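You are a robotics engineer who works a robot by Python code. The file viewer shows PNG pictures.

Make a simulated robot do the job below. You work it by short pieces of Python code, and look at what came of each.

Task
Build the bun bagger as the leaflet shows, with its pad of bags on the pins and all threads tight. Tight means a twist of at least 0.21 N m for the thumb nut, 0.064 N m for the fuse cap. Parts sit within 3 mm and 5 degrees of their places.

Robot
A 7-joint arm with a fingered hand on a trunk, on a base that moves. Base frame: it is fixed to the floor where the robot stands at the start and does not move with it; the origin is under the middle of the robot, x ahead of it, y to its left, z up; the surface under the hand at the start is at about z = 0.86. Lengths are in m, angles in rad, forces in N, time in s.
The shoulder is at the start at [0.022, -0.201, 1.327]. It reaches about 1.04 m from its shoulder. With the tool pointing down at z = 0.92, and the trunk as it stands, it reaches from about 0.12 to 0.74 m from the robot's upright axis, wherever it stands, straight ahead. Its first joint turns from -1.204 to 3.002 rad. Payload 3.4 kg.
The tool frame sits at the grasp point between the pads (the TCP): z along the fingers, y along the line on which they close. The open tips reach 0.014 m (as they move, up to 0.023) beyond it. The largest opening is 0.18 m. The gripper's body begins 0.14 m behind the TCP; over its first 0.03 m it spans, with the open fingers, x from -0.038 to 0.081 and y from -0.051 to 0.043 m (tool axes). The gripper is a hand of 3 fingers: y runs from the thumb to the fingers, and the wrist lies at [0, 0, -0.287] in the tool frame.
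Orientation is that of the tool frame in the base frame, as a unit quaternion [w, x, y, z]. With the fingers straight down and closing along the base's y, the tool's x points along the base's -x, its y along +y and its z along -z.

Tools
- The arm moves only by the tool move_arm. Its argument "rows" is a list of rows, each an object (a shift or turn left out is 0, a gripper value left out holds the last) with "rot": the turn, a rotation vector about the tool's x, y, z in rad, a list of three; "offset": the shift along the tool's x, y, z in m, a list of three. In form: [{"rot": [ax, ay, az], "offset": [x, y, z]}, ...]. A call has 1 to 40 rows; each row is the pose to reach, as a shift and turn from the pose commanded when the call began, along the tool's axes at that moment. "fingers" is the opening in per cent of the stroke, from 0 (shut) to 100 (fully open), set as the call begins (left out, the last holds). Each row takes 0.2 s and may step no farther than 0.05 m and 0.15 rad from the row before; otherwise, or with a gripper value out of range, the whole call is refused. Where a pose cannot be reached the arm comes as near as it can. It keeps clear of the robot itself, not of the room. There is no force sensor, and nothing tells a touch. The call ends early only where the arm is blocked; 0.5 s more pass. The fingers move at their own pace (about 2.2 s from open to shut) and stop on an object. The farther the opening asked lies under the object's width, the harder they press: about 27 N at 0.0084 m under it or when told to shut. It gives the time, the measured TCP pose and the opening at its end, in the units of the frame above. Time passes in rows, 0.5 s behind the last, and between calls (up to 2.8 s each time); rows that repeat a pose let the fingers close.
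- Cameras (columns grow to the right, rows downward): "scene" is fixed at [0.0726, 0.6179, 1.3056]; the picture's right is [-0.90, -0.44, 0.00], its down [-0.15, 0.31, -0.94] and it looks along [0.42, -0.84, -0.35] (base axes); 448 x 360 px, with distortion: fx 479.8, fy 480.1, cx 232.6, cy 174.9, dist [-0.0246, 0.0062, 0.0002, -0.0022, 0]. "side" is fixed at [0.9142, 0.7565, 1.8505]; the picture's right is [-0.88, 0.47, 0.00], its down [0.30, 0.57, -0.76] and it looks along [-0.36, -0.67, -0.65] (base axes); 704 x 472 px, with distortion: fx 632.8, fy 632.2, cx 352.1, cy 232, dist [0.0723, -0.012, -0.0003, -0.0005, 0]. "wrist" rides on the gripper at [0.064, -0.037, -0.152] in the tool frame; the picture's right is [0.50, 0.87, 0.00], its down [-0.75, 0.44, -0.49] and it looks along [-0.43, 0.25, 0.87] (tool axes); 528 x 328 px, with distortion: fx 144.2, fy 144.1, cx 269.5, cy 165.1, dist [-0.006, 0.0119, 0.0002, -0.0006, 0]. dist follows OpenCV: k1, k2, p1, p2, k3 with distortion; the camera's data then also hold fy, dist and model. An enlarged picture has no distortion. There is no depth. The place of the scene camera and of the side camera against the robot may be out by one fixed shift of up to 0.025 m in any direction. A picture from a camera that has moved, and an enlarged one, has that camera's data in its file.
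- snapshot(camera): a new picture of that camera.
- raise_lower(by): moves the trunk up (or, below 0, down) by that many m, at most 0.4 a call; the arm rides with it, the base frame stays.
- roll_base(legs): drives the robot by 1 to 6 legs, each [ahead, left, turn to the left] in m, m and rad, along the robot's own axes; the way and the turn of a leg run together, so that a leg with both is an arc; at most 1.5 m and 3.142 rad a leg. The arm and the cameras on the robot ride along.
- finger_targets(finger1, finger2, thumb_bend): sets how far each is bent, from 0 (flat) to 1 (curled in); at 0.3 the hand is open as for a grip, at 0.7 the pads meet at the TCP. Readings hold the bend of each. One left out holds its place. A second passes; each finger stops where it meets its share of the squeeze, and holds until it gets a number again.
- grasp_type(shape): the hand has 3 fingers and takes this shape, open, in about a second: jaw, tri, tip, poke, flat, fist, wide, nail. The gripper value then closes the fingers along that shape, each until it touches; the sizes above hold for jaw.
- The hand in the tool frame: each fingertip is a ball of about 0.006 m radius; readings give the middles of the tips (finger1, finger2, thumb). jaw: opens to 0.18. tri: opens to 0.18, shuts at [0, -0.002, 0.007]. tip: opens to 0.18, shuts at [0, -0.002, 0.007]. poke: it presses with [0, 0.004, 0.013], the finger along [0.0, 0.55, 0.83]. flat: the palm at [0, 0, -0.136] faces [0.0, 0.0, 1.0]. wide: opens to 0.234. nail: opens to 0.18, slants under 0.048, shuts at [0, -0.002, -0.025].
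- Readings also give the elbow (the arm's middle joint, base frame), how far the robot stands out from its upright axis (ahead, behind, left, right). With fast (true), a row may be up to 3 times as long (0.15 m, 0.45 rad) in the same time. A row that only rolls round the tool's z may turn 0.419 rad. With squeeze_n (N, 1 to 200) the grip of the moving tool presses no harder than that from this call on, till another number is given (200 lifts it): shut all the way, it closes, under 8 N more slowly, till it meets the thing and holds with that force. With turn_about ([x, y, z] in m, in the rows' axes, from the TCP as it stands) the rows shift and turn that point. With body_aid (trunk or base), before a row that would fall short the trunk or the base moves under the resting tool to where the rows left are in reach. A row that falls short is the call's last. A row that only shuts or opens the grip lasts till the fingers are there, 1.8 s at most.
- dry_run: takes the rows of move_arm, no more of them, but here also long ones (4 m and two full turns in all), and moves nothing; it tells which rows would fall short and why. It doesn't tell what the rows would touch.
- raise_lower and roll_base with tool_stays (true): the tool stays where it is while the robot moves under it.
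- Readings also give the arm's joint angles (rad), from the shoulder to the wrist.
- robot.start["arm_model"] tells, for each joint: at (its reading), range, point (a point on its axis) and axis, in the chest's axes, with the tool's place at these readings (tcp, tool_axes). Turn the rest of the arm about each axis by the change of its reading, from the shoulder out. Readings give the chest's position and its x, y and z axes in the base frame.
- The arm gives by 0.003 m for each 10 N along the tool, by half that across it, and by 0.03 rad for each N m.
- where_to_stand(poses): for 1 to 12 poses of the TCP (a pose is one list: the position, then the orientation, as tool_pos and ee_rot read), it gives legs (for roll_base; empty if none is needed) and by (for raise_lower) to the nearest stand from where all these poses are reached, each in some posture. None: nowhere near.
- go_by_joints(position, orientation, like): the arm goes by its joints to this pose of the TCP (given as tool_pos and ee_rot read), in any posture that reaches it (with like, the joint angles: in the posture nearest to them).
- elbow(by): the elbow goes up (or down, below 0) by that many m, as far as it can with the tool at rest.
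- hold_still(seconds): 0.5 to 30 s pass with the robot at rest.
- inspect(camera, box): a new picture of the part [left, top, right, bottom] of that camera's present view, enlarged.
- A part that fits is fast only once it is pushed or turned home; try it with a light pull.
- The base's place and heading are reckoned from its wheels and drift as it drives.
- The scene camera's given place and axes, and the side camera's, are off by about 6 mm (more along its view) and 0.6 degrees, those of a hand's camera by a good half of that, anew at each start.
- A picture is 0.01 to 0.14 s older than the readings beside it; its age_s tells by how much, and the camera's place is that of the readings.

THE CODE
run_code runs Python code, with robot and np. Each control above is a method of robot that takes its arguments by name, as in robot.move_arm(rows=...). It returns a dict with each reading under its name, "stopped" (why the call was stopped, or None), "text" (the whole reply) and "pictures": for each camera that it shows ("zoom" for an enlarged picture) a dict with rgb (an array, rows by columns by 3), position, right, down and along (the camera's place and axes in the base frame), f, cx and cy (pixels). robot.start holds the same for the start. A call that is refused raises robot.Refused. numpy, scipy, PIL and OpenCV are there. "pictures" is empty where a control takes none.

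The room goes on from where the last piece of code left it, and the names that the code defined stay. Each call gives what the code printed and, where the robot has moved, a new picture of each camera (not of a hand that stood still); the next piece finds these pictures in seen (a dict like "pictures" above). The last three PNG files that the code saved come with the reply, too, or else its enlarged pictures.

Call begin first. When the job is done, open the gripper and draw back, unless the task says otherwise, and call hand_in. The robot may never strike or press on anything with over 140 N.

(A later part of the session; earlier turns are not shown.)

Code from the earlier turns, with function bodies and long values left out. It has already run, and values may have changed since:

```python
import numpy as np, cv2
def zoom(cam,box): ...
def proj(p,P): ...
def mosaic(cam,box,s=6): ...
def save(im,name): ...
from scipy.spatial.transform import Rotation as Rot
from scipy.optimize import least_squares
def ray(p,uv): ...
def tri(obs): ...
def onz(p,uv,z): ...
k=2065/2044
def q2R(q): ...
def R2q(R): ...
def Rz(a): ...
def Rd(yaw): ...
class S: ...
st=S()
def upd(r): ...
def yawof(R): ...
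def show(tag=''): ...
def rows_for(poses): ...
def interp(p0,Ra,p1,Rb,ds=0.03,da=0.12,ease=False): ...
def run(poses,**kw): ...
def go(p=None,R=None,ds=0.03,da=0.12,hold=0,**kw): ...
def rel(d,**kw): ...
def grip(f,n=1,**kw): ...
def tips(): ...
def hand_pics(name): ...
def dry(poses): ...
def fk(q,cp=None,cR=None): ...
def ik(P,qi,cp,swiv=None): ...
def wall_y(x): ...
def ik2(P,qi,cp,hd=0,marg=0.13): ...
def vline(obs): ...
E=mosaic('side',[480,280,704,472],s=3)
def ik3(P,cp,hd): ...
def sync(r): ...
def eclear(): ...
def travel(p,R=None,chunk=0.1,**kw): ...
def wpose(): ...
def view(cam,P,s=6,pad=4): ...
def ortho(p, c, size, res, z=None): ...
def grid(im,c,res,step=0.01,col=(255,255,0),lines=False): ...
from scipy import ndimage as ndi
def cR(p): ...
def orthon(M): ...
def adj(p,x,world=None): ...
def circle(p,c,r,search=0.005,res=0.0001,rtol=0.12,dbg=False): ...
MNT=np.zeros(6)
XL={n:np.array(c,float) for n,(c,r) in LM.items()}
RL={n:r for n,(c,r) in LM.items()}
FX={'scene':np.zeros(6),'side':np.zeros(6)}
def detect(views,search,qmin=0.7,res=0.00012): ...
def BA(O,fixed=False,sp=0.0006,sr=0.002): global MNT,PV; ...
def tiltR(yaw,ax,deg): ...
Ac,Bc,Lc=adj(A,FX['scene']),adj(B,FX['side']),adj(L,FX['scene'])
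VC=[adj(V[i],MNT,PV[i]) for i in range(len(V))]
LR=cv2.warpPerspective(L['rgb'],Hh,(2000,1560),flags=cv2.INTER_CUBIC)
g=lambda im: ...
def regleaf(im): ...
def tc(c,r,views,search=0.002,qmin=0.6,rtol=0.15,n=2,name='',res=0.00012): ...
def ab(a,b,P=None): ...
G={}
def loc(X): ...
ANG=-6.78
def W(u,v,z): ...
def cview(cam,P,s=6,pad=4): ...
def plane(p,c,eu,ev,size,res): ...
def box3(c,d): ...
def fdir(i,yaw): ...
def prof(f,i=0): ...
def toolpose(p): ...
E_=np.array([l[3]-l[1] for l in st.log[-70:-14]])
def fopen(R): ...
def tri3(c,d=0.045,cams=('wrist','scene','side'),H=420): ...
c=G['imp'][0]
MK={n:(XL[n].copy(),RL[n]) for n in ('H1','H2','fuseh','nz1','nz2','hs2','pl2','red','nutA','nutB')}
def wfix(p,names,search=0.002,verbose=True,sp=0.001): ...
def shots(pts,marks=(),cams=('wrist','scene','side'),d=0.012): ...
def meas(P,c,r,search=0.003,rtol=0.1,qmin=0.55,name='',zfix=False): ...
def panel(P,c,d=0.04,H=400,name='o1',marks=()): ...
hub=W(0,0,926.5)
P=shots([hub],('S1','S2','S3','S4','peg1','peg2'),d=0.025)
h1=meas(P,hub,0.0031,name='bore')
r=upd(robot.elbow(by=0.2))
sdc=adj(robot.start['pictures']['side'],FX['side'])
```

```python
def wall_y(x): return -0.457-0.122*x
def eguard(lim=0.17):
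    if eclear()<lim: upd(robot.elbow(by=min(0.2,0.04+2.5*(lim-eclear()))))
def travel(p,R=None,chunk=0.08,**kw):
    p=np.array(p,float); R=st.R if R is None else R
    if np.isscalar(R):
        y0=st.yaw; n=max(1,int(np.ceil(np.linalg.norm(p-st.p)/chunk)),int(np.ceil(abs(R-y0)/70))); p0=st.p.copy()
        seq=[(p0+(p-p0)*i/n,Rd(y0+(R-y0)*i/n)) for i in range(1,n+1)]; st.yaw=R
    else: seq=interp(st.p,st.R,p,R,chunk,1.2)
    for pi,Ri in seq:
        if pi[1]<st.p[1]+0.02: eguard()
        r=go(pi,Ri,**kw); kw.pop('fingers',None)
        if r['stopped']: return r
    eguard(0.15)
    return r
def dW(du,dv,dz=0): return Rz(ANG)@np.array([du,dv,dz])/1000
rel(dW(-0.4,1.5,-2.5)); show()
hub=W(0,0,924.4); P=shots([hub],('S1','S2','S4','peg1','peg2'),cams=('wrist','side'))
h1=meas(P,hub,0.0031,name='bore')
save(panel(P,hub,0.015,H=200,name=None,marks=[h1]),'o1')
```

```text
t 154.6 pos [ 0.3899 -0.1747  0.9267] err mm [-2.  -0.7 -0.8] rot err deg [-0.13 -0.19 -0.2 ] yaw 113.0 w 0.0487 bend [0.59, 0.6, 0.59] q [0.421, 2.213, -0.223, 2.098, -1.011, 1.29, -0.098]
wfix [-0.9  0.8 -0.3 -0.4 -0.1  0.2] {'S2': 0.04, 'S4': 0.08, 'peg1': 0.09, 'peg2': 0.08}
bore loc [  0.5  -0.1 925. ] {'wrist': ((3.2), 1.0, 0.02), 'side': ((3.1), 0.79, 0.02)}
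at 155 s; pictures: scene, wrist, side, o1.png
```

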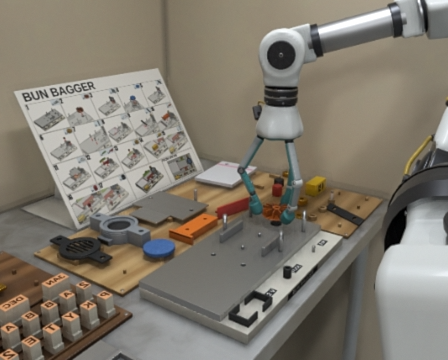

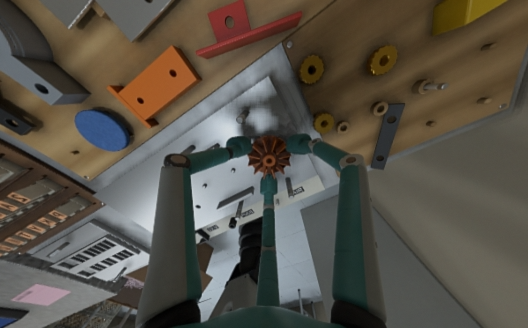

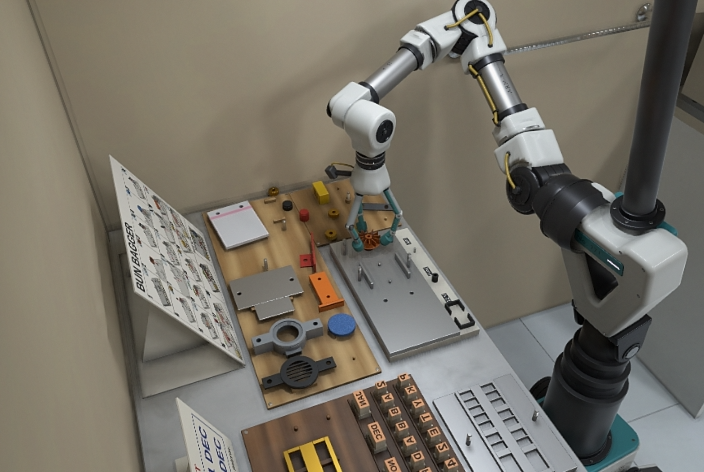

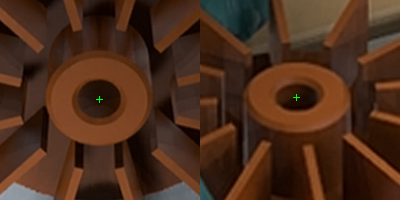

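```python
rel(dW(-0.5,0.1,-2),ds=0.001); rel(dW(0,0,-6),ds=0.001); show(); print(tips())
hub=W(0,0,917); P=shots([hub],('S1','S2','S4','peg1','peg2'),d=0.02)
h1=meas(P,hub,0.0031,name='bore',search=0.004)
panel(P,hub,0.035,H=300,marks=[h1]);
```

```text
t 156.8 pos [ 0.3917 -0.1745  0.9182] err mm [ 0.3 -0.7 -1.3] rot err deg [-0.16 -0.03 -0.2 ] yaw 113.0 w 0.0485 bend [0.59, 0.6, 0.59] q [0.41, 2.208, -0.227, 2.105, -1.023, 1.276, -0.089]
[[ 0.0258  0.0156  0.0067]
 [-0.0266  0.0151  0.0073]
 [ 0.0004 -0.0284  0.0073]]
wfix [-0.4 -0.2  0.1 -0.3  0.2  0.7] {'S1': 0.07, 'S2': 0.06, 'S4': 0.09, 'peg1': 0.11, 'peg2': 0.08}
bore loc [  0.    0.3 917.7] {'wrist': ((3.2), 1.0, 0.01), 'side': ((3.1), 0.88, 0.01)}
at 157 s; pictures: scene, wrist, side, o1.png
```

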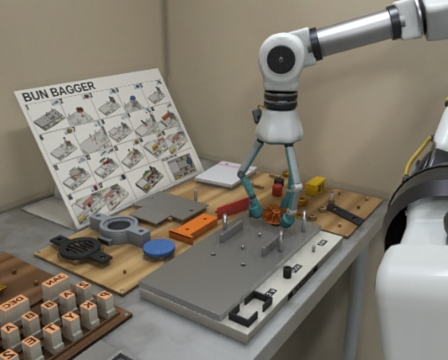

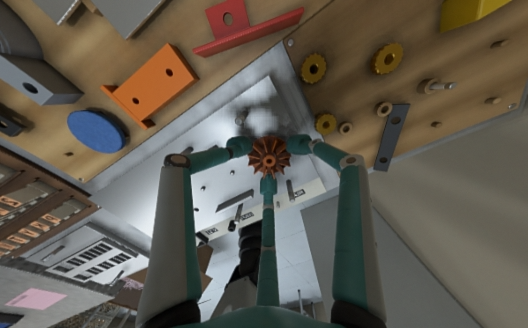

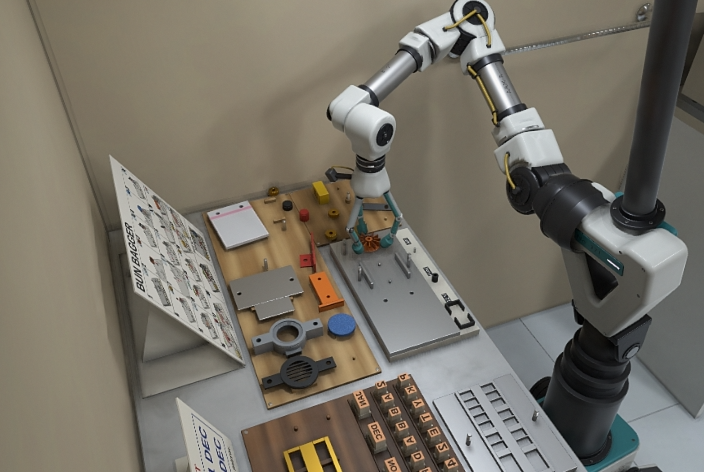

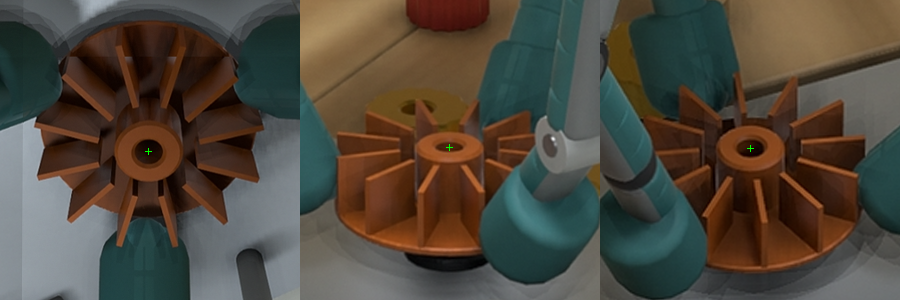

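```python
rel(dW(0,-0.2,-10.5),ds=0.0015); show(); print(tips())
hub=W(0,0,908); P=shots([hub],('S1','S2','S4','peg1','peg2'),d=0.02)
h1=meas(P,hub,0.0031,name='bore',search=0.004)
panel(P,hub,0.035,H=300,marks=[h1]);
```

```text
t 158.6 pos [ 0.3914 -0.1743  0.9097] err mm [ 0.  -0.3  0.7] rot err deg [-0.13 -0.19 -0.04] yaw 113.2 w 0.0488 bend [0.59, 0.6, 0.59] q [0.401, 2.199, -0.236, 2.114, -1.04, 1.258, -0.082]
[[ 0.0267  0.0159  0.0068]
 [-0.0247  0.0157  0.0077]
 [ 0.0004 -0.0284  0.0073]]
wfix [-0.5 -0.8  0.1 -0.4 -0.2 -0.8] {'S1': 0.02, 'S2': 0.08, 'S4': 0.11, 'peg1': 0.12, 'peg2': 0.06}
bore loc [ -0.    0.  909.3] {'wrist': ((3.2), 0.88, 0.01), 'side': ((3.2), 1.0, 0.01)}
at 159 s; pictures: scene, wrist, side, o1.png
```

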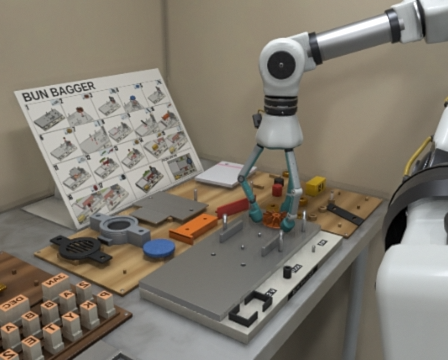

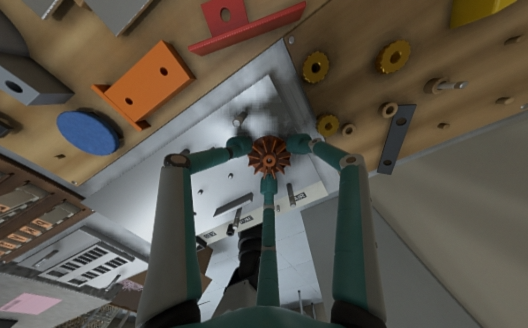

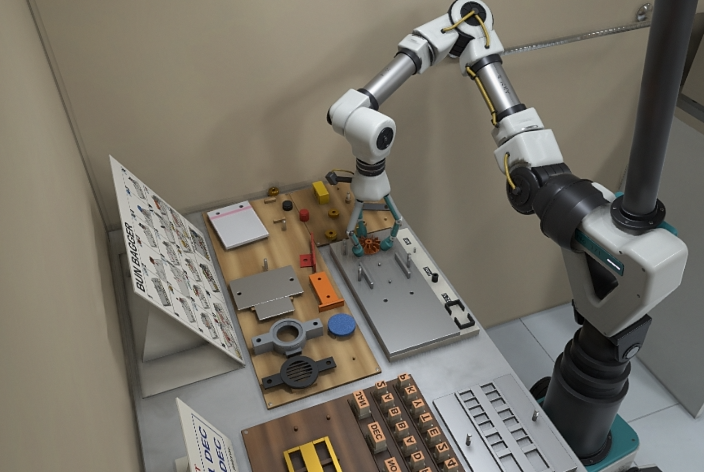

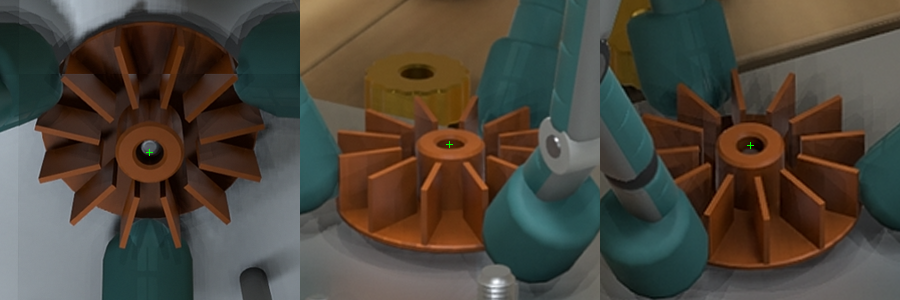

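```python
grip(fopen(0.038),n=5); go(W(0,0,945),ds=0.01)
P=shots([hub],('S1','S2','S4','peg1','peg2'),cams=('wrist','side')); h1=meas(P,hub,0.0031,name='bore')
grip(4,n=6,squeeze_n=200); go(W(0,0,929),ds=0.005)
for z in (925,922,919):
    go(W(0,0,z),ds=0.001); print(z,np.round((st.mp-st.p)*1000,1),np.round(tips()[:,2]*1000,1))
go(W(0,0,945),ds=0.01); grip(50,n=4)
P=shots([hub],('S1','S2','S4','peg1','peg2'),d=0.02); h1=meas(P,hub,0.0031,name='bore'); panel(P,hub,0.035,H=300,marks=[h1]);
```

```text
wfix [-0.4  0.5  0.9 -0.  -0.5  0.6] {'S1': 0.03, 'S2': 0.04, 'S4': 0.17, 'peg1': 0.18, 'peg2': 0.1}
bore loc [ -0.    0.  909.5] {'wrist': ((3.2), 0.79, 0.01), 'side': ((3.2), 0.93, 0.01)}
925 [ 0.7 -0.5  0.8] [6.9 7.  6.5]
922 [ 0.7 -0.2  3.4] [6.9 7.  6.5]
919 [0.8 0.  6.5] [6.9 7.  6.5]
wfix [-0.5  0.5  1.   0.  -0.5  0.6] {'S1': 0.04, 'S2': 0.04, 'S4': 0.16, 'peg1': 0.17, 'peg2': 0.11}
bore loc [  0.    0.  909.4] {'wrist': ((3.2), 0.78, 0.03), 'side': ((3.2), 1.0, 0.03)}
at 171 s; pictures: scene, wrist, side, o1.png
```

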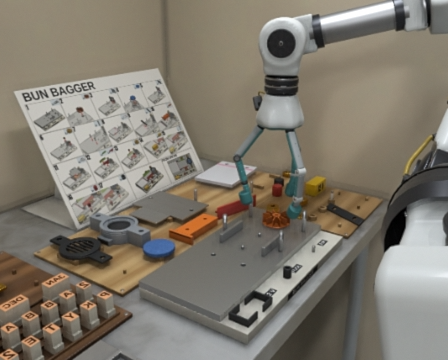

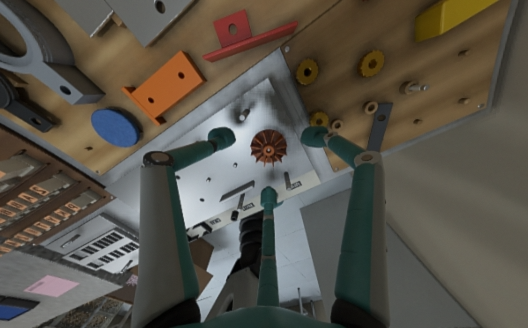

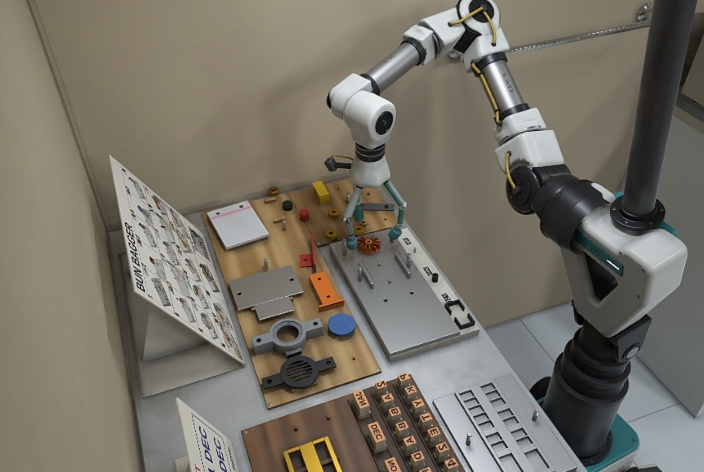

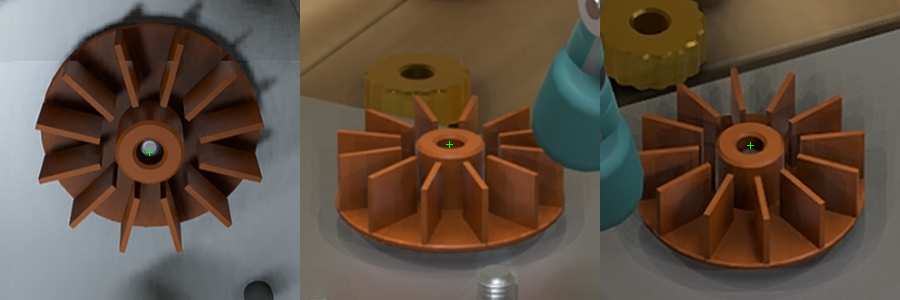

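```python
def sweep(p1,p2,c,size,zs):
    sc=[]
    for z in zs:
        a=cv2.cvtColor(ortho(p1,c,size,0.0002,z),cv2.COLOR_RGB2GRAY).astype(np.float32); b=cv2.cvtColor(ortho(p2,c,size,0.0002,z),cv2.COLOR_RGB2GRAY).astype(np.float32)
        a=ndi.gaussian_filter(a,1.5)-ndi.gaussian_filter(a,8); b=ndi.gaussian_filter(b,1.5)-ndi.gaussian_filter(b,8); sc.append((a*b).sum()/np.sqrt((a*a).sum()*(b*b).sum()+1e-9))
    i=int(np.argmax(sc)); return round(zs[i],4),round(float(sc[i]),2)
zs=np.arange(0.86,0.87,0.0002)
for c in ([0.30,-0.26,0],[0.42,-0.31,0],[0.57,-0.28,0],[0.58,0.03,0]): print(c,[sweep(p,Bc,c,0.025,zs) for p in (VC[5],VC[6],VC[7],VC[10])])
print('label',[sweep(p,Bc,W(-98,115,0),0.02,np.arange(0.874,0.882,0.0002)) for p in (VC[0],VC[1],VC[7])])
# impeller rim, top and bottom edge, seen in side camera
im=panel({'s':P['scene'],'b':P['side']},W(0,0,895),0.035,H=500,name=None,marks=[W(27*np.cos(t),27*np.sin(t),892) for t in np.arange(0,6.28,0.5)])
c=np.array([0.6559,-0.0308,0.8943])
hs=tc(c,0.029,VC+[Bc],name='recess',rtol=0.1); tc(c,0.036,VC+[Bc],name='outer',rtol=0.08); tc(c-[0,0,0.005],0.022,VC+[Bc],name='bore',rtol=0.1,search=0.004)
o=grid(ortho(Bc,c,(0.15,0.15),0.0003),c,0.0003); o2=grid(ortho(VC[4],c,(0.15,0.15),0.0003),c,0.0003)
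save(np.vstack([im,np.hstack([o,o2])]),'o1')
```

```text
[0.3, -0.26, 0] [(np.float64(0.8616), 0.01), (np.float64(0.8672), 0.59), (np.float64(0.8668), 0.86), (np.float64(0.86), 0.0)]
[0.42, -0.31, 0] [(np.float64(0.8694), 0.63), (np.float64(0.8678), 0.54), (np.float64(0.8688), 0.59), (np.float64(0.86), 0.0)]
[0.57, -0.28, 0] [(np.float64(0.867), 0.36), (np.float64(0.867), 0.73), (np.float64(0.86), 0.0), (np.float64(0.8666), 0.65)]
[0.58, 0.03, 0] [(np.float64(0.87), 0.33), (np.float64(0.8612), 0.06), (np.float64(0.86), 0.0), (np.float64(0.8666), 0.14)]
label [(np.float64(0.8792), 0.94), (np.float64(0.8792), 0.95), (np.float64(0.879), 0.94)]
recess [ 0.656  -0.0308  0.8935] r 29.38 n 6 e 0.15
outer [ 0.656  -0.0307  0.8937] r 36.00 n 5 e 0.08
bore [ 0.656  -0.0308  0.89  ] r 21.81 n 6 e 0.10
at 171 s; pictures: o1.png
```

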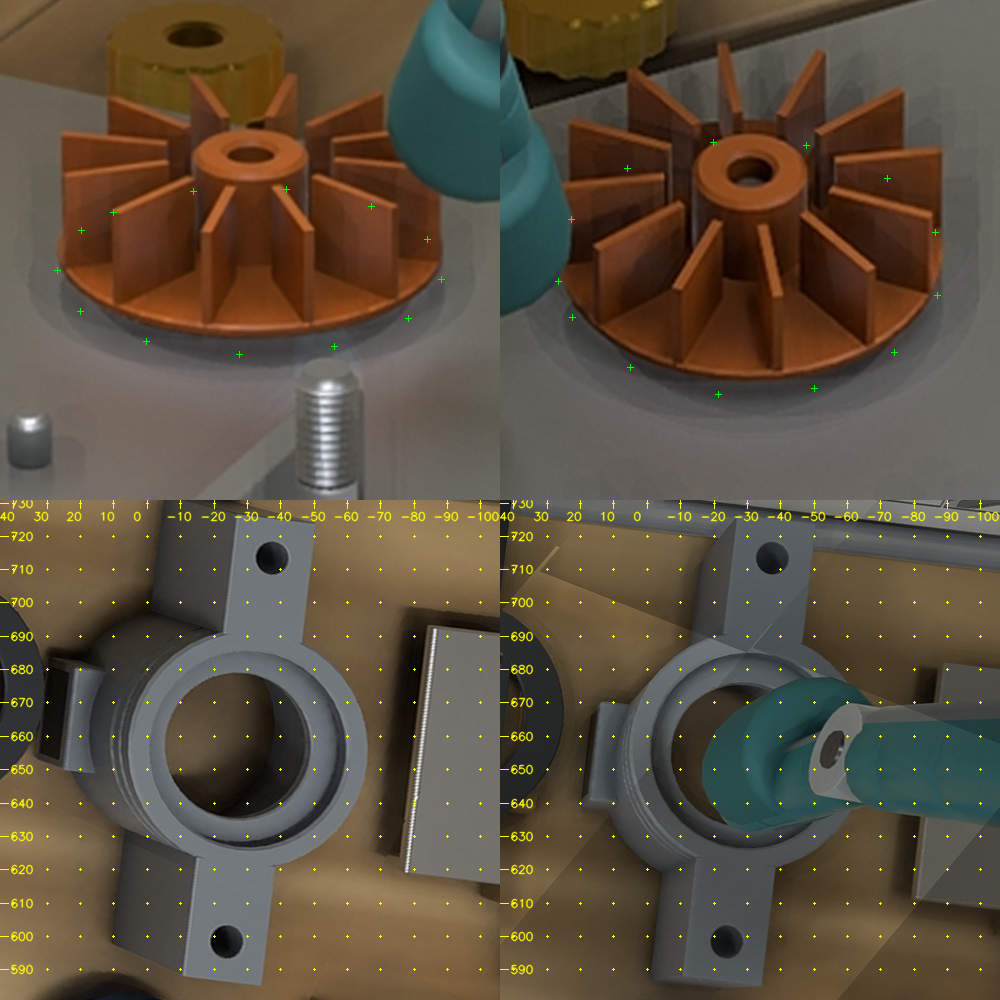

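```python
ci=G['imp'][0]
i1=panel({'a':Ac,'b':Bc,'w':VC[7]},W(0,0,897),0.018,H=400,name=None,marks=[W(0,0,892),W(0,0,906),W(11,0,892),W(-11,0,892),W(0,11,892),W(0,11,890)])
i2=panel({'a':Lc,'b':Bc,'w':VC[5]},ci-[0,0,0.008],0.035,H=400,name=None,marks=[np.array([ci[0]+.027*np.cos(t),ci[1]+.027*np.sin(t),0.8667]) for t in np.arange(0,6.28,0.5)])
i3=cv2.resize(LR[200:500,440:800],None,fx=4/3,fy=4/3,interpolation=cv2.INTER_CUBIC)
save(np.vstack([i1,i2]),'o1')
```

```text
at 171 s; pictures: o1.png
```

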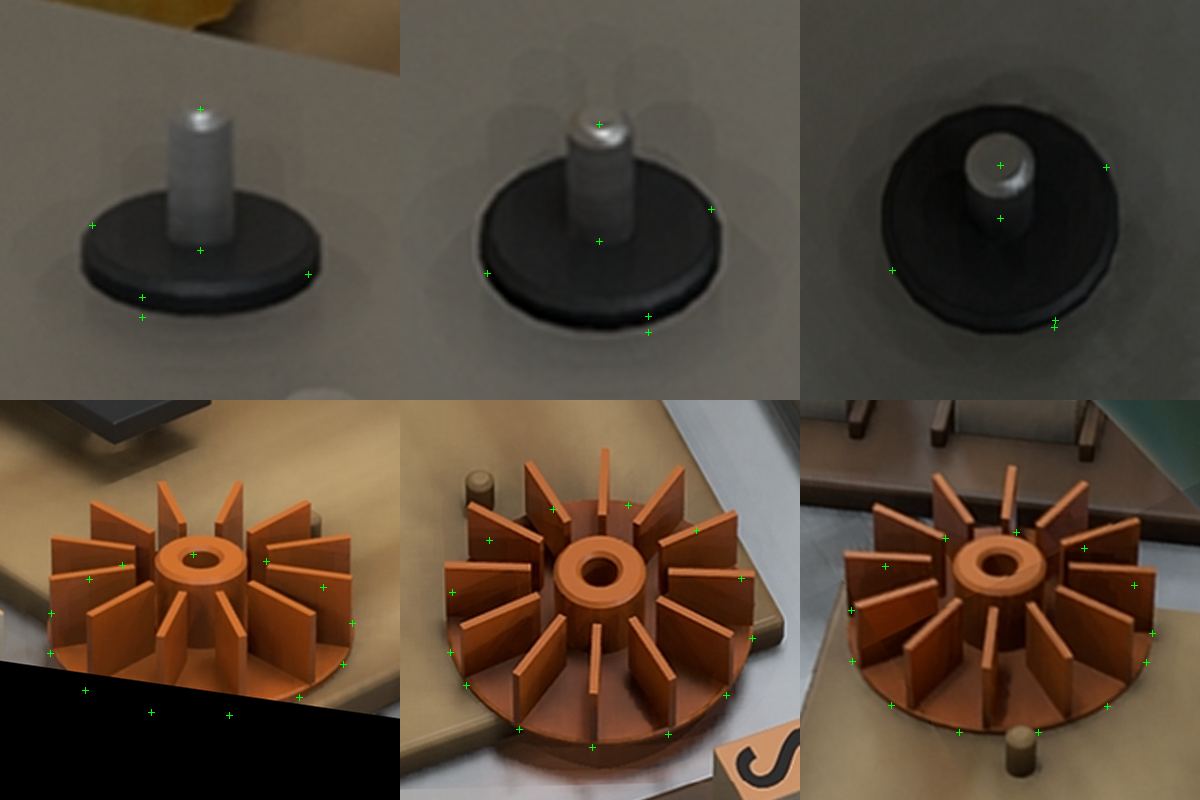

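```python
MK.pop('disc'); DECK=0.8908; BOARD=0.8667
c=np.array([0.656,-0.0307,0.8943])
go(W(0,0,975)); print(dry([(np.array([c[0],c[1],0.97]),Rd(113.2)),(np.array([c[0],c[1],0.894]),Rd(113.2))]))
travel([c[0],c[1],0.96],113.2,fingers=fopen(0.050)); go([c[0],c[1],0.918],ds=0.015); show()
P=shots([c],('hs2','pl2','nz1','nz2'),d=0.05,cams=('wrist',)); 
def tcp(p):
    R=cR(p)@RCT.T; return p['position']-R@PCT,R
RCT=orthon(np.array([[0.5,0.866,0],[-0.7535,0.435,-0.4927],[-0.4267,0.2464,0.8702]]).T); PCT=np.array([0.0643,-0.0371,-0.152])
def nominal(p):  # undo the mount correction: pose of the nominal camera
    R=cR(p)@Rot.from_rotvec(MNT[3:]).as_matrix().T; return p['position']-R@MNT[:3],R
def tcp(p):
    pos,Rc=nominal(p); R=Rc@RCT.T; return pos-R@PCT,R
tp,tR=tcp(P['wrist']); print(tp,(tp-st.p)*1000,yawof(tR))
go([c[0],c[1],0.8948],ds=0.005); show(); print(tips())
P=tri3([c[0],c[1],0.888],0.075)
```

```text
every row is in reach
fingertips at the last pose, as now bent (base frame): [[0.651, -0.082, 0.887], [0.616, -0.001, 0.887], [0.703, -0.011, 0.887]]
 t 177.9 pos [ 0.6572 -0.0328  0.9183] err mm [ 1.2 -2.1  0.3] rot err deg [-0.25  0.03 -0.2 ] yaw 113.0 w 0.0885 bend [0.5, 0.5, 0.5] q [-0.695, 2.489, 0.798, 1.353, -1.004, 1.398, 0.04]
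wfix [ 0.4 -1.  -0.8  0.  -0.1 -0.1] {'hs2': 0.06, 'pl2': 0.03, 'nz2': 0.07}
[ 0.6581 -0.0323  0.9176] [ 2.1344 -1.5891 -0.4481] 112.9536780869586
 t 179.2 pos [ 0.6565 -0.0313  0.8951] err mm [ 0.5 -0.6  0.3] rot err deg [-0.22 -0.13 -0.04] yaw 113.2 w 0.0885 bend [0.5, 0.5, 0.5] q [-0.719, 2.484, 0.784, 1.372, -1.016, 1.353, 0.049]
[[ 0.0436  0.0265  0.0072]
 [-0.0439  0.0249  0.0073]
 [-0.0002 -0.0516  0.0067]]
at 179 s; pictures: scene, wrist, side, o1.png
```

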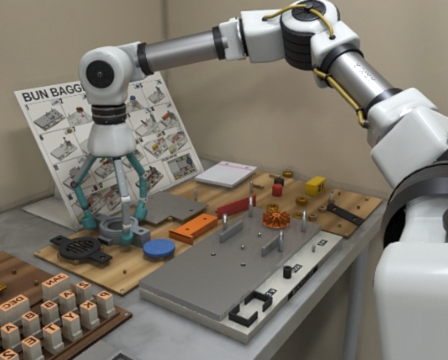

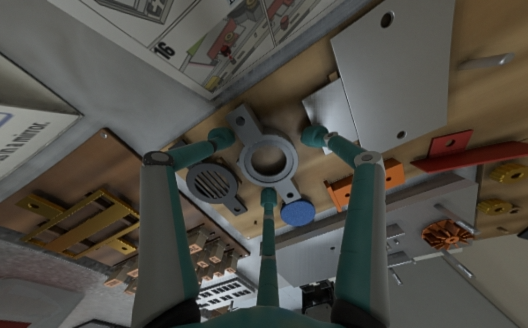

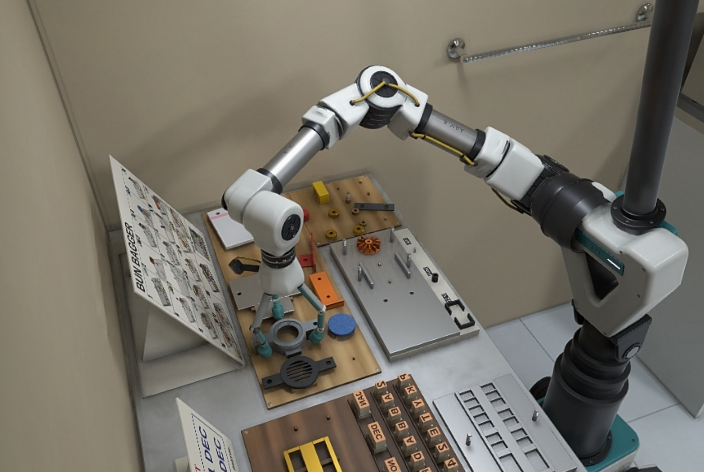

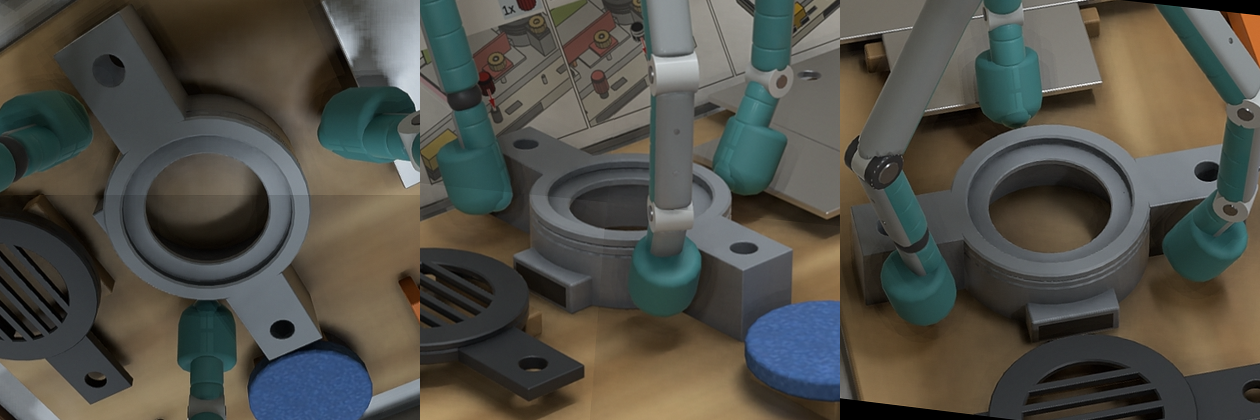

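```python
def radii(): return np.round(np.hypot(*tips()[:,:2].T)*1000,1),np.round(tips()[:,2]*1000,1)
grip(0,n=8,squeeze_n=14); show(); print(radii())
rel([0,0,0.02],ds=0.005); print(radii())
hz=0.8943+0.02
P=shots([XL['hs1']+[0,0,0.02],XL['hs2']+[0,0,0.02]],cams=('scene','side'))
a=meas(P,XL['hs1']+[0,0,0.02],0.0047,name='hs1');b=meas(P,XL['hs2']+[0,0,0.02],0.0047,name='hs2')
save(panel(P,c+[0,0,0.01],0.07,H=300,name=None),'o1')
```

```text
t 182.1 pos [ 0.6564 -0.0314  0.895 ] err mm [ 0.4 -0.7  0.2] rot err deg [-0.25  0.03 -0.04] yaw 113.2 w 0.0656 bend [0.55, 0.55, 0.56] q [-0.721, 2.484, 0.784, 1.372, -1.016, 1.353, 0.049]
(array([39.5, 40.8, 37. ]), array([7.3, 6.7, 7. ]))
(array([39.5, 41. , 36.4]), array([7.3, 6.5, 5.4]))
hs1 loc [301.8 172.8 914.3] {'side': ((4.8), 0.81, 0.0)}
hs2 loc [186.  174.7 914.3] {'scene': ((4.7), 0.75, 0.0)}
at 183 s; pictures: scene, wrist, side, o1.png
```

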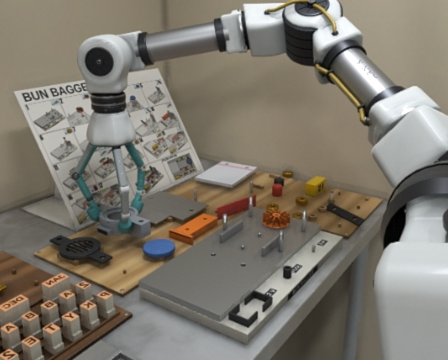

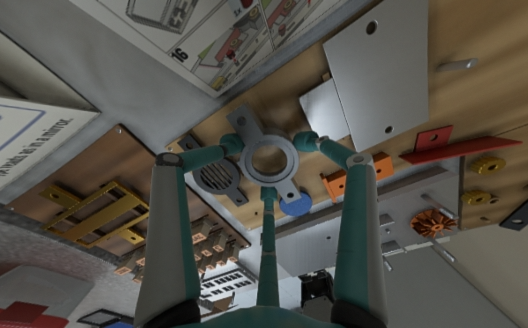

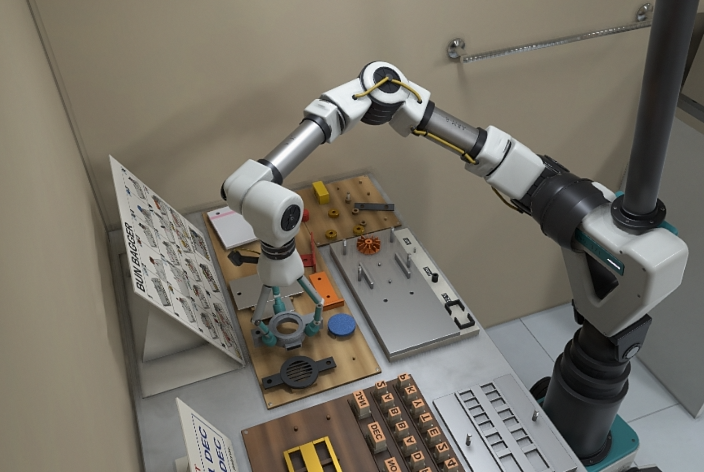

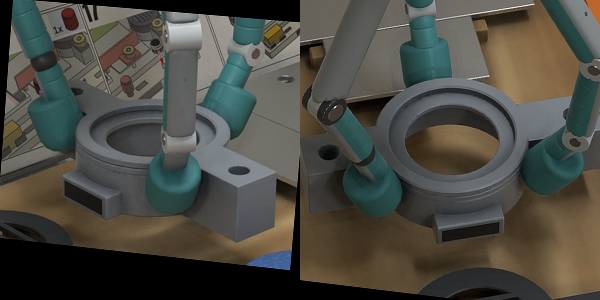

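```python
def mcirc(x,y,z,r,n=None,a0=0,a1=360):
    n=n or int(np.clip(r*4,24,90)); t=np.radians(np.linspace(a0,a1,n,endpoint=False))
    return np.stack([x+r*np.cos(t),y+r*np.sin(t),np.full(n,z),-np.sin(t),np.cos(t),0*t],1)
def mline(a,b,step=2.0):
    a=np.array(a,float);b=np.array(b,float);L_=np.linalg.norm(b-a);n=max(3,int(L_/step)); s=(np.arange(n)+0.5)/n
    return np.hstack([a+(b-a)*s[:,None],np.tile((b-a)/L_,(n,1))])
def mpoly(pts,z,closed=True,step=2.0):
    pts=list(pts); pts=pts+[pts[0]] if closed else pts
    return np.vstack([mline([*a,z],[*b,z],step) for a,b in zip(pts[:-1],pts[1:])])
def prep(p):
    if 'g' not in p:
        l=np.log(p['rgb'].astype(np.float32)+12); l=cv2.GaussianBlur(l,(0,0),0.9)
        hsv=cv2.cvtColor(p['rgb'],cv2.COLOR_RGB2HSV); teal=((hsv[...,0]>78)&(hsv[...,0]<99)&(hsv[...,1]>70))|(p['rgb'].sum(2)==0)
        p['g']=l; p['teal']=cv2.dilate(teal.astype(np.uint8),np.ones((5,5),np.uint8))
    return p
def samp(im,uv): return cv2.remap(im,uv[...,0].astype(np.float32),uv[...,1].astype(np.float32),cv2.INTER_LINEAR,borderMode=cv2.BORDER_REPLICATE)
def fit(P,model,X0,R0_,sched=(3,2,1.2,0.7,0.5),ps=0.01,pr=(0.2,0.2,0.2),name='',show_=True,thr=0.012):
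    X=np.array(X0,float);R=R0_.copy(); M=model[:,:3]/1000;T=model[:,3:]
    ps=np.broadcast_to(ps,3)
    for se in sched:
        ob=[]
        for cam,p in P.items():
            prep(p); Wp=X+M@R.T; uv=proj(p,Wp); t=proj(p,Wp+1e-4*T@R.T)-uv; tl=np.linalg.norm(t,axis=1); n=np.stack([-t[:,1],t[:,0]],1)/tl[:,None]
            sc=((Wp-p['position'])@p['along']).mean()/p['f']*1000
            ds=np.arange(-se/sc-1,se/sc+1.01,0.5); S_=uv[:,None]+ds[None,:,None]*n[:,None]
            l=samp(p['g'],S_); gq=np.abs(np.gradient(l,axis=1)*2).mean(2); gw=gq*np.exp(-0.5*(ds*sc/(se*0.9))**2)
            j=gw[:,1:-1].argmax(1)+1; i=np.arange(len(j)); a_,b_,c_=gq[i,j-1],gq[i,j],gq[i,j+1]
            off=ds[j]+0.5*np.clip(0.5*(a_-c_)/np.minimum(a_-2*b_+c_,-1e-9),-1,1); e=uv+off[:,None]*n
            H_,W_=p['teal'].shape; ins=(e[:,0]>2)&(e[:,0]<W_-3)&(e[:,1]>2)&(e[:,1]<H_-3)
            ok=ins&(b_>thr)&(b_>=a_)&(b_>=c_)&(samp(p['teal'],e[:,None])[:,0]==0)
            ob.append((cam,p,ok,e[ok],n[ok],sc,np.minimum(1,np.sqrt(b_[ok]/0.06))))
        def res(x,w=True):
            Rn=Rot.from_rotvec(x[3:]).as_matrix()@R; Wp=X+x[:3]+M@Rn.T
            return [((proj(p,Wp[ok])-e)*n).sum(1)*sc*(wt if w else 1) if ok.any() else np.zeros(0) for cam,p,ok,e,n,sc,wt in ob]
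        def f(x): 
            r=np.concatenate(res(x)); s_=max(0.12,se*0.25); r=np.sign(r)*s_*np.sqrt(np.log1p((r/s_)**2))
            return np.r_[r/0.3,(X+x[:3]-X0)/ps,Rot.from_matrix(Rot.from_rotvec(x[3:]).as_matrix()@R@R0_.T).as_rotvec()/np.array(pr)]
        s=least_squares(f,np.zeros(6),x_scale=[1e-3]*3+[2e-2]*3,max_nfev=25); rr=res(s.x,False)
        X=X+s.x[:3];R=Rot.from_rotvec(s.x[3:]).as_matrix()@R
    if show_: print(name,'loc',loc(X),'rot(u,v,z) deg',eul(R),{o[0]:f'{(np.abs(r)<0.25).sum()}/{len(M)}' for o,r in zip(ob,rr)})
    return X,R
def eul(R):
    Rl=Rz(ANG).T@R; zax=Rl[:,2]; return np.round([np.degrees(np.arcsin(-zax[1])),np.degrees(np.arcsin(zax[0])),np.degrees(np.arctan2(Rl[1,0],Rl[0,0]))],2)
def over(P,model,X,R,d=0.05,H=400,c=None,name='o1',extra=()):
    Wp=X+model[:,:3]/1000@R.T; c=X if c is None else c; ims=[]
    for cam,p in P.items():
        e=np.array(c)-p['position']; e/=np.linalg.norm(e); eu=np.cross(e,[0,0,1]) if cam!='wrist' else np.cross(p['down'],e); eu/=np.linalg.norm(eu); ev=np.cross(e,eu)
        im=plane(p,c,eu,ev,(2*d,2*d),2*d/H)
        for pts,col in ((Wp,(0,255,0)),(np.array(extra).reshape(-1,3),(255,0,255))):
            dd=pts-p['position']; Y=p['position']+dd*((c-p['position'])@e)/(dd@e)[:,None]-c
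            for y in Y:
                u,v=int(round(y@eu/(2*d/H)+H/2-.5)),int(round(y@ev/(2*d/H)+H/2-.5))
                if col[0]: cv2.drawMarker(im,(u,v),col,cv2.MARKER_CROSS,5,1)
                elif 0<=u<H and 0<=v<H: im[v,u]=col
        ims.append(im)
    im=np.hstack(ims)
    if name: save(im,name)
    return im
M_hs=np.vstack([mcirc(58,0,0,4.75),mcirc(-58,0,0,4.75),mcirc(0,0,-0.6,29.4),mcirc(0,0,-4.3,21.8),mcirc(0,0,-0.6,36,a0=20,a1=160),mcirc(0,0,-0.6,36,a0=200,a1=340)])
X,R=fit({'4':VC[4],'5':VC[5],'10':VC[10],'side':Bc,'scene':Lc},M_hs,c,Rz(ANG),name='on board')
go([st.p[0],st.p[1],0.985]); travel(W(0,0,985),113.2); go(W(0,0,967),ds=0.01); show(); print(eclear(),radii())
def mshots(model,X,R,marks=(),cams=('wrist','scene','side'),d=0.006):
    Wp=X+model[::4,:3]/1000@R.T; return shots(Wp,marks,cams,d)
X=W(0,0,966.5); P=mshots(M_hs,X,Rz(ANG),('S3','S4','peg1','peg2','nutB','H1','H2')); X,R=fit(P,M_hs,X,Rz(ANG),name='held'); over(P,M_hs,X,R,0.075);
```

```text
on board loc [244.9 175.  894.3] rot(u,v,z) deg [-0.07  0.01  0.01] {'4': '224/405', '5': '131/405', '10': '319/405', 'side': '283/405', 'scene': '263/405'}
 t 191.6 pos [ 0.3916 -0.1752  0.9668] err mm [-0.5  0.3 -0.2] rot err deg [-0.22 -0.13 -0.04] yaw 113.2 w 0.0654 bend [0.55, 0.55, 0.56] q [0.456, 2.246, -0.183, 2.049, -0.944, 1.372, -0.138]
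0.16668340000000004 (array([39.5, 41. , 35.9]), array([7.1, 6.5, 5.8]))
wfix [-1.2 -0.3 -0.1 -0.7  0.4 -1.1] {'S3': 0.08, 'S4': 0.08, 'peg2': 0.07, 'nutB': 0.04, 'H2': 0.06}
held loc [ -2.   -0.6 967.1] rot(u,v,z) deg [ 0.09 -0.65 -0.55] {'wrist': '245/405', 'scene': '149/405', 'side': '231/405'}
at 192 s; pictures: scene, wrist, side, o1.png
```

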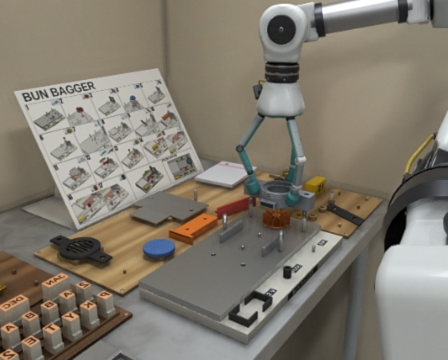

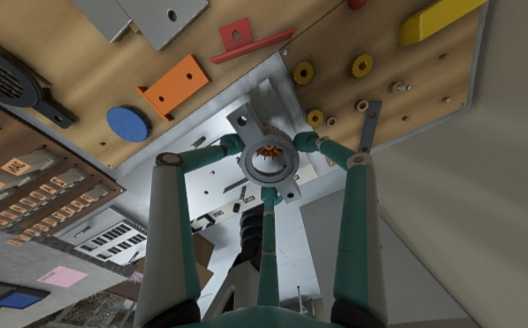

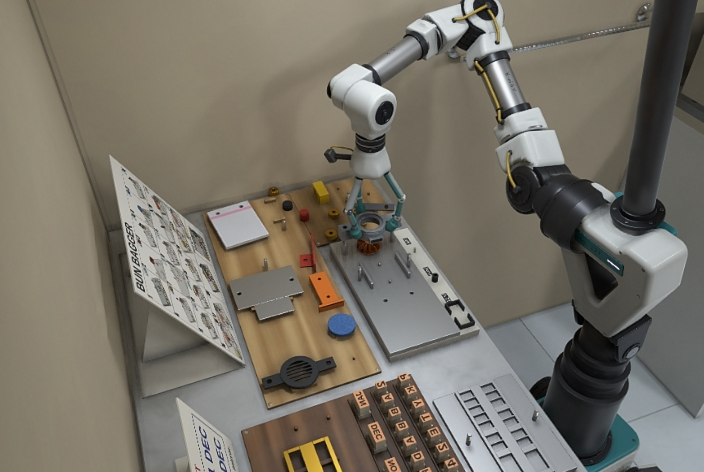

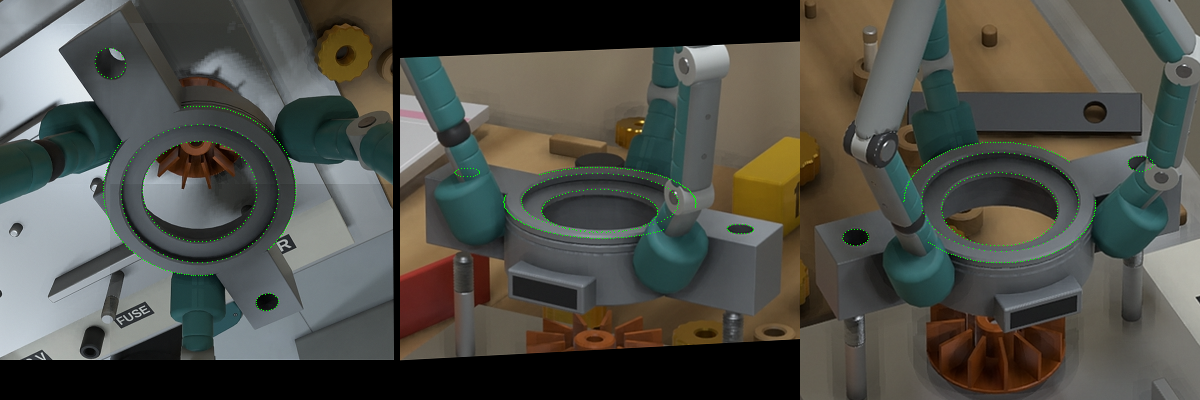

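```python
def align(X,R,Xt,Rt=None,ds=0.004,**kw):
    dR=np.eye(3) if Rt is None else Rt@R.T
    return go(np.array(Xt)+dR@(st.p-X),orthon(dR@st.R),ds=ds,da=0.05,**kw)
align(X,R,W(0,0,964.5),Rz(ANG)); show()
X=W(0,0,964.5); P=mshots(M_hs,X,Rz(ANG),('S3','S4','peg2','nutB','H2'),cams=('wrist','side')); X,R=fit(P,M_hs,X,Rz(ANG),name='held',sched=(1.5,1,0.5))
if np.abs(loc(X)[:2]).max()<0.9 and np.abs(eul(R)).max()<0.5:
    align(X,R,W(0,0,963.5),Rz(ANG)); rel([0,0,-0.010],ds=0.0015); show(); print(radii())
    X=W(0,0,953.5); P=mshots(M_hs,X,Rz(ANG),('S3','S4','peg2','nutB','H2')); X,R=fit(P,M_hs,X,Rz(ANG),name='held')
over(P,M_hs,X,R,0.075,H=330);
```

```text
t 192.2 pos [ 0.3938 -0.175   0.9623] err mm [-0.4  0.2 -2.1] rot err deg [ 0.17  0.2  -0.18] yaw 113.6 w 0.0654 bend [0.55, 0.55, 0.56] q [0.429, 2.243, -0.169, 2.037, -0.939, 1.374, -0.147]
wfix [-0.2  0.4  1.1 -0.7 -0.5  0.1] {'S3': 0.12, 'S4': 0.11, 'peg2': 0.1, 'nutB': 0.03, 'H2': 0.09}
held loc [  0.9   0.5 963.8] rot(u,v,z) deg [ 0.21  0.24 -0.07] {'wrist': '241/405', 'side': '231/405'}
at 192 s; pictures: scene, wrist, side, o1.png
```

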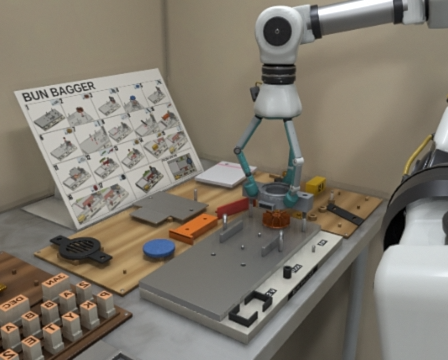

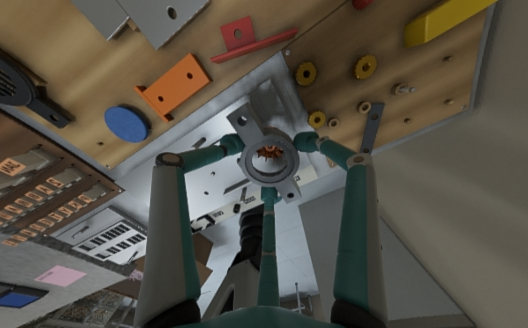

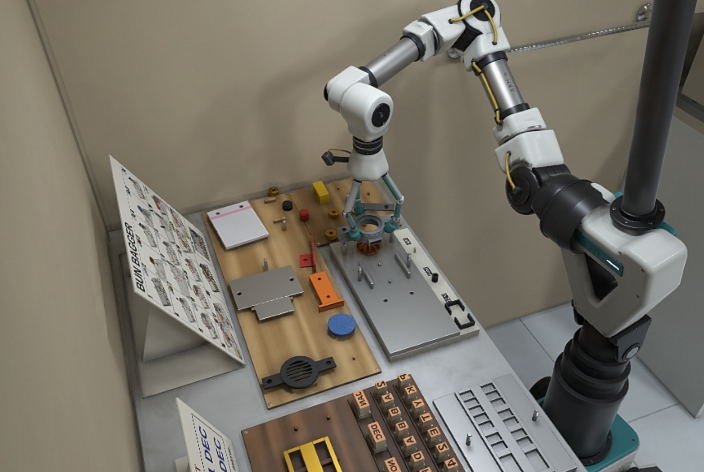

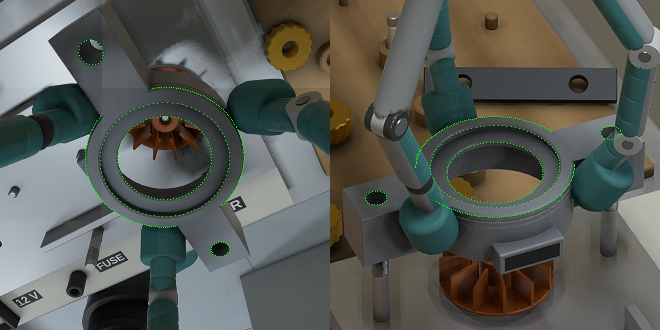

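```python
rel(dW(-0.7,-0.4,-1)); rel([0,0,-0.010],ds=0.0015); show(); print(radii())
X=W(0,0,953); P=mshots(M_hs,X,Rz(ANG),('S3','S4','peg2','nutB','H2'),cams=('wrist','side')); X,R=fit(P,M_hs,X,Rz(ANG),name='held')
if loc(X)[2]<954.5 and np.abs(eul(R)).max()<1:
    rel([0,0,-0.034],ds=0.003); show(); print(radii())
    X=W(0,0,919); P=mshots(M_hs,X,Rz(ANG),('S1','S2','S3','S4','peg2','H2')); X,R=fit(P,M_hs,X,Rz(ANG),name='held')
over(P,M_hs,X,R,0.075,H=330);
```

```text
t 194.7 pos [ 0.3933 -0.1767  0.9528] err mm [-0.1 -1.2 -0.6] rot err deg [ 0.27  0.14 -0.18] yaw 113.6 w 0.0654 bend [0.55, 0.55, 0.56] q [0.428, 2.232, -0.185, 2.054, -0.96, 1.353, -0.138]
(array([39.5, 40.9, 35.9]), array([7.1, 7.4, 5.8]))
wfix [ 0.2 -0.7  0.5 -0.9 -1.   0.8] {'S3': 0.21, 'S4': 0.01, 'peg2': 0.05, 'nutB': 0.05, 'H2': 0.1}
held loc [ -0.9   0.1 953.2] rot(u,v,z) deg [0.3  0.13 0.  ] {'wrist': '256/405', 'side': '216/405'}
 t 197.6 pos [ 0.3937 -0.1752  0.9188] err mm [ 0.3  0.3 -0.6] rot err deg [ 0.27  0.14 -0.18] yaw 113.6 w 0.0645 bend [0.55, 0.55, 0.56] q [0.394, 2.199, -0.216, 2.087, -1.019, 1.288, -0.106]
(array([39.5, 40.9, 35.7]), array([7.1, 7.1, 6.3]))
wfix [-0.2 -0.4  0.6 -0.8 -0.2 -0.4] {'S1': 0.03, 'S2': 0.04, 'S4': 0.12, 'peg2': 0.08, 'H2': 0.07}
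held loc [ -0.2   0.  918.9] rot(u,v,z) deg [ 0.03  0.37 -0.36] {'wrist': '257/405', 'scene': '143/405', 'side': '233/405'}
at 198 s; pictures: scene, wrist, side, o1.png
```

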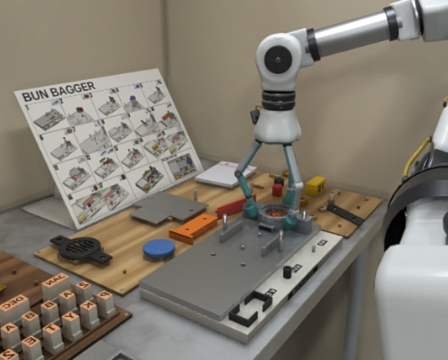

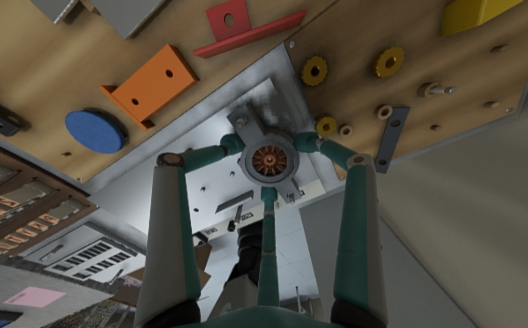

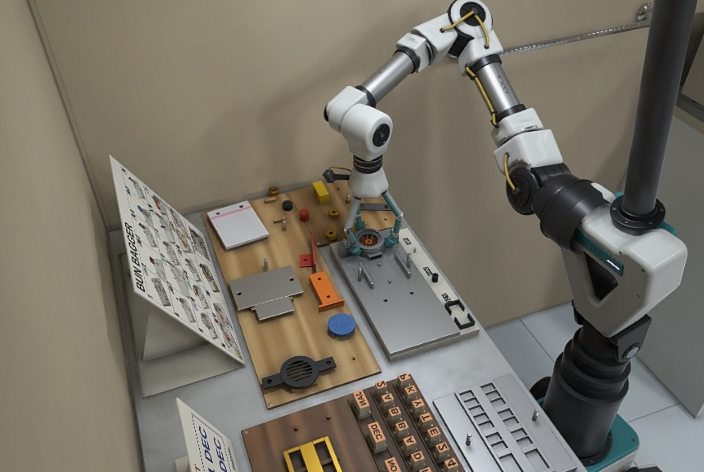

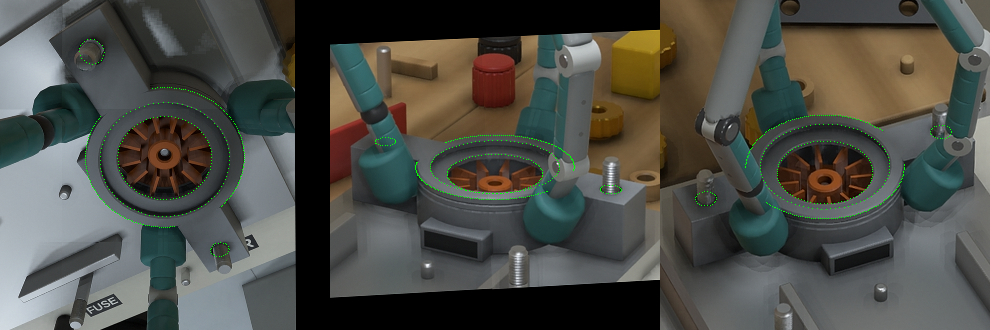

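```python
rel([0,0,-0.001]); grip(fopen(0.048),n=4); rel([0,0,0.06],ds=0.015)
X=W(0,0,918.4); P=mshots(M_hs,X,Rz(ANG),cams=('scene','side')); X,R=fit(P,M_hs,X,Rz(ANG),name='housing'); XH=X
cf=G['filter'][0]
travel([cf[0],cf[1],0.98],113.2,fingers=fopen(0.042)); show()
cg=(XL['gr1']+XL['gr2'])/2
i1=np.hstack([panel({'a':Lc,'b':Bc},cf,0.04,H=350,name=None,marks=[cf+[0.0283*np.cos(t),0.0283*np.sin(t),dz] for t in (1.5,2.0,2.5) for dz in (0.002,0,-0.002,-0.004,-0.006)]),panel({'a':Lc,'b':Bc},cg,0.07,H=350,name=None,marks=[cg+[0.036*np.cos(t),0.036*np.sin(t),dz] for t in (1.2,2.0,2.5) for dz in (0.002,0,-0.002,-0.004,-0.006)])])
save(i1,'o1')
tc(cg,0.036,VC+[Bc],name='grille outer',rtol=0.06); tc(cg,0.025,VC+[Bc],name='grille inner',rtol=0.1); print(loc(cg))
```

```text
housing loc [ -0.4   0.3 918.5] rot(u,v,z) deg [-0.13  0.04 -0.34] {'scene': '237/405', 'side': '260/405'}
 t 204.4 pos [ 0.5476 -0.0076  0.9801] err mm [-0.3  0.2  0.1] rot err deg [-0.1   0.06 -0.2 ] yaw 113.0 w 0.0725 bend [0.54, 0.54, 0.54] q [-0.37, 2.426, 0.674, 1.696, -0.906, 1.401, 0.187]
grille outer [0.6716 0.0579 0.8826] r 35.96 n 3 e 0.10
grille inner [0.6715 0.0579 0.8828] r 23.86 n 2 e 0.00
[249.9 265.  880. ]
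at 204 s; pictures: scene, wrist, side, o1.png
```

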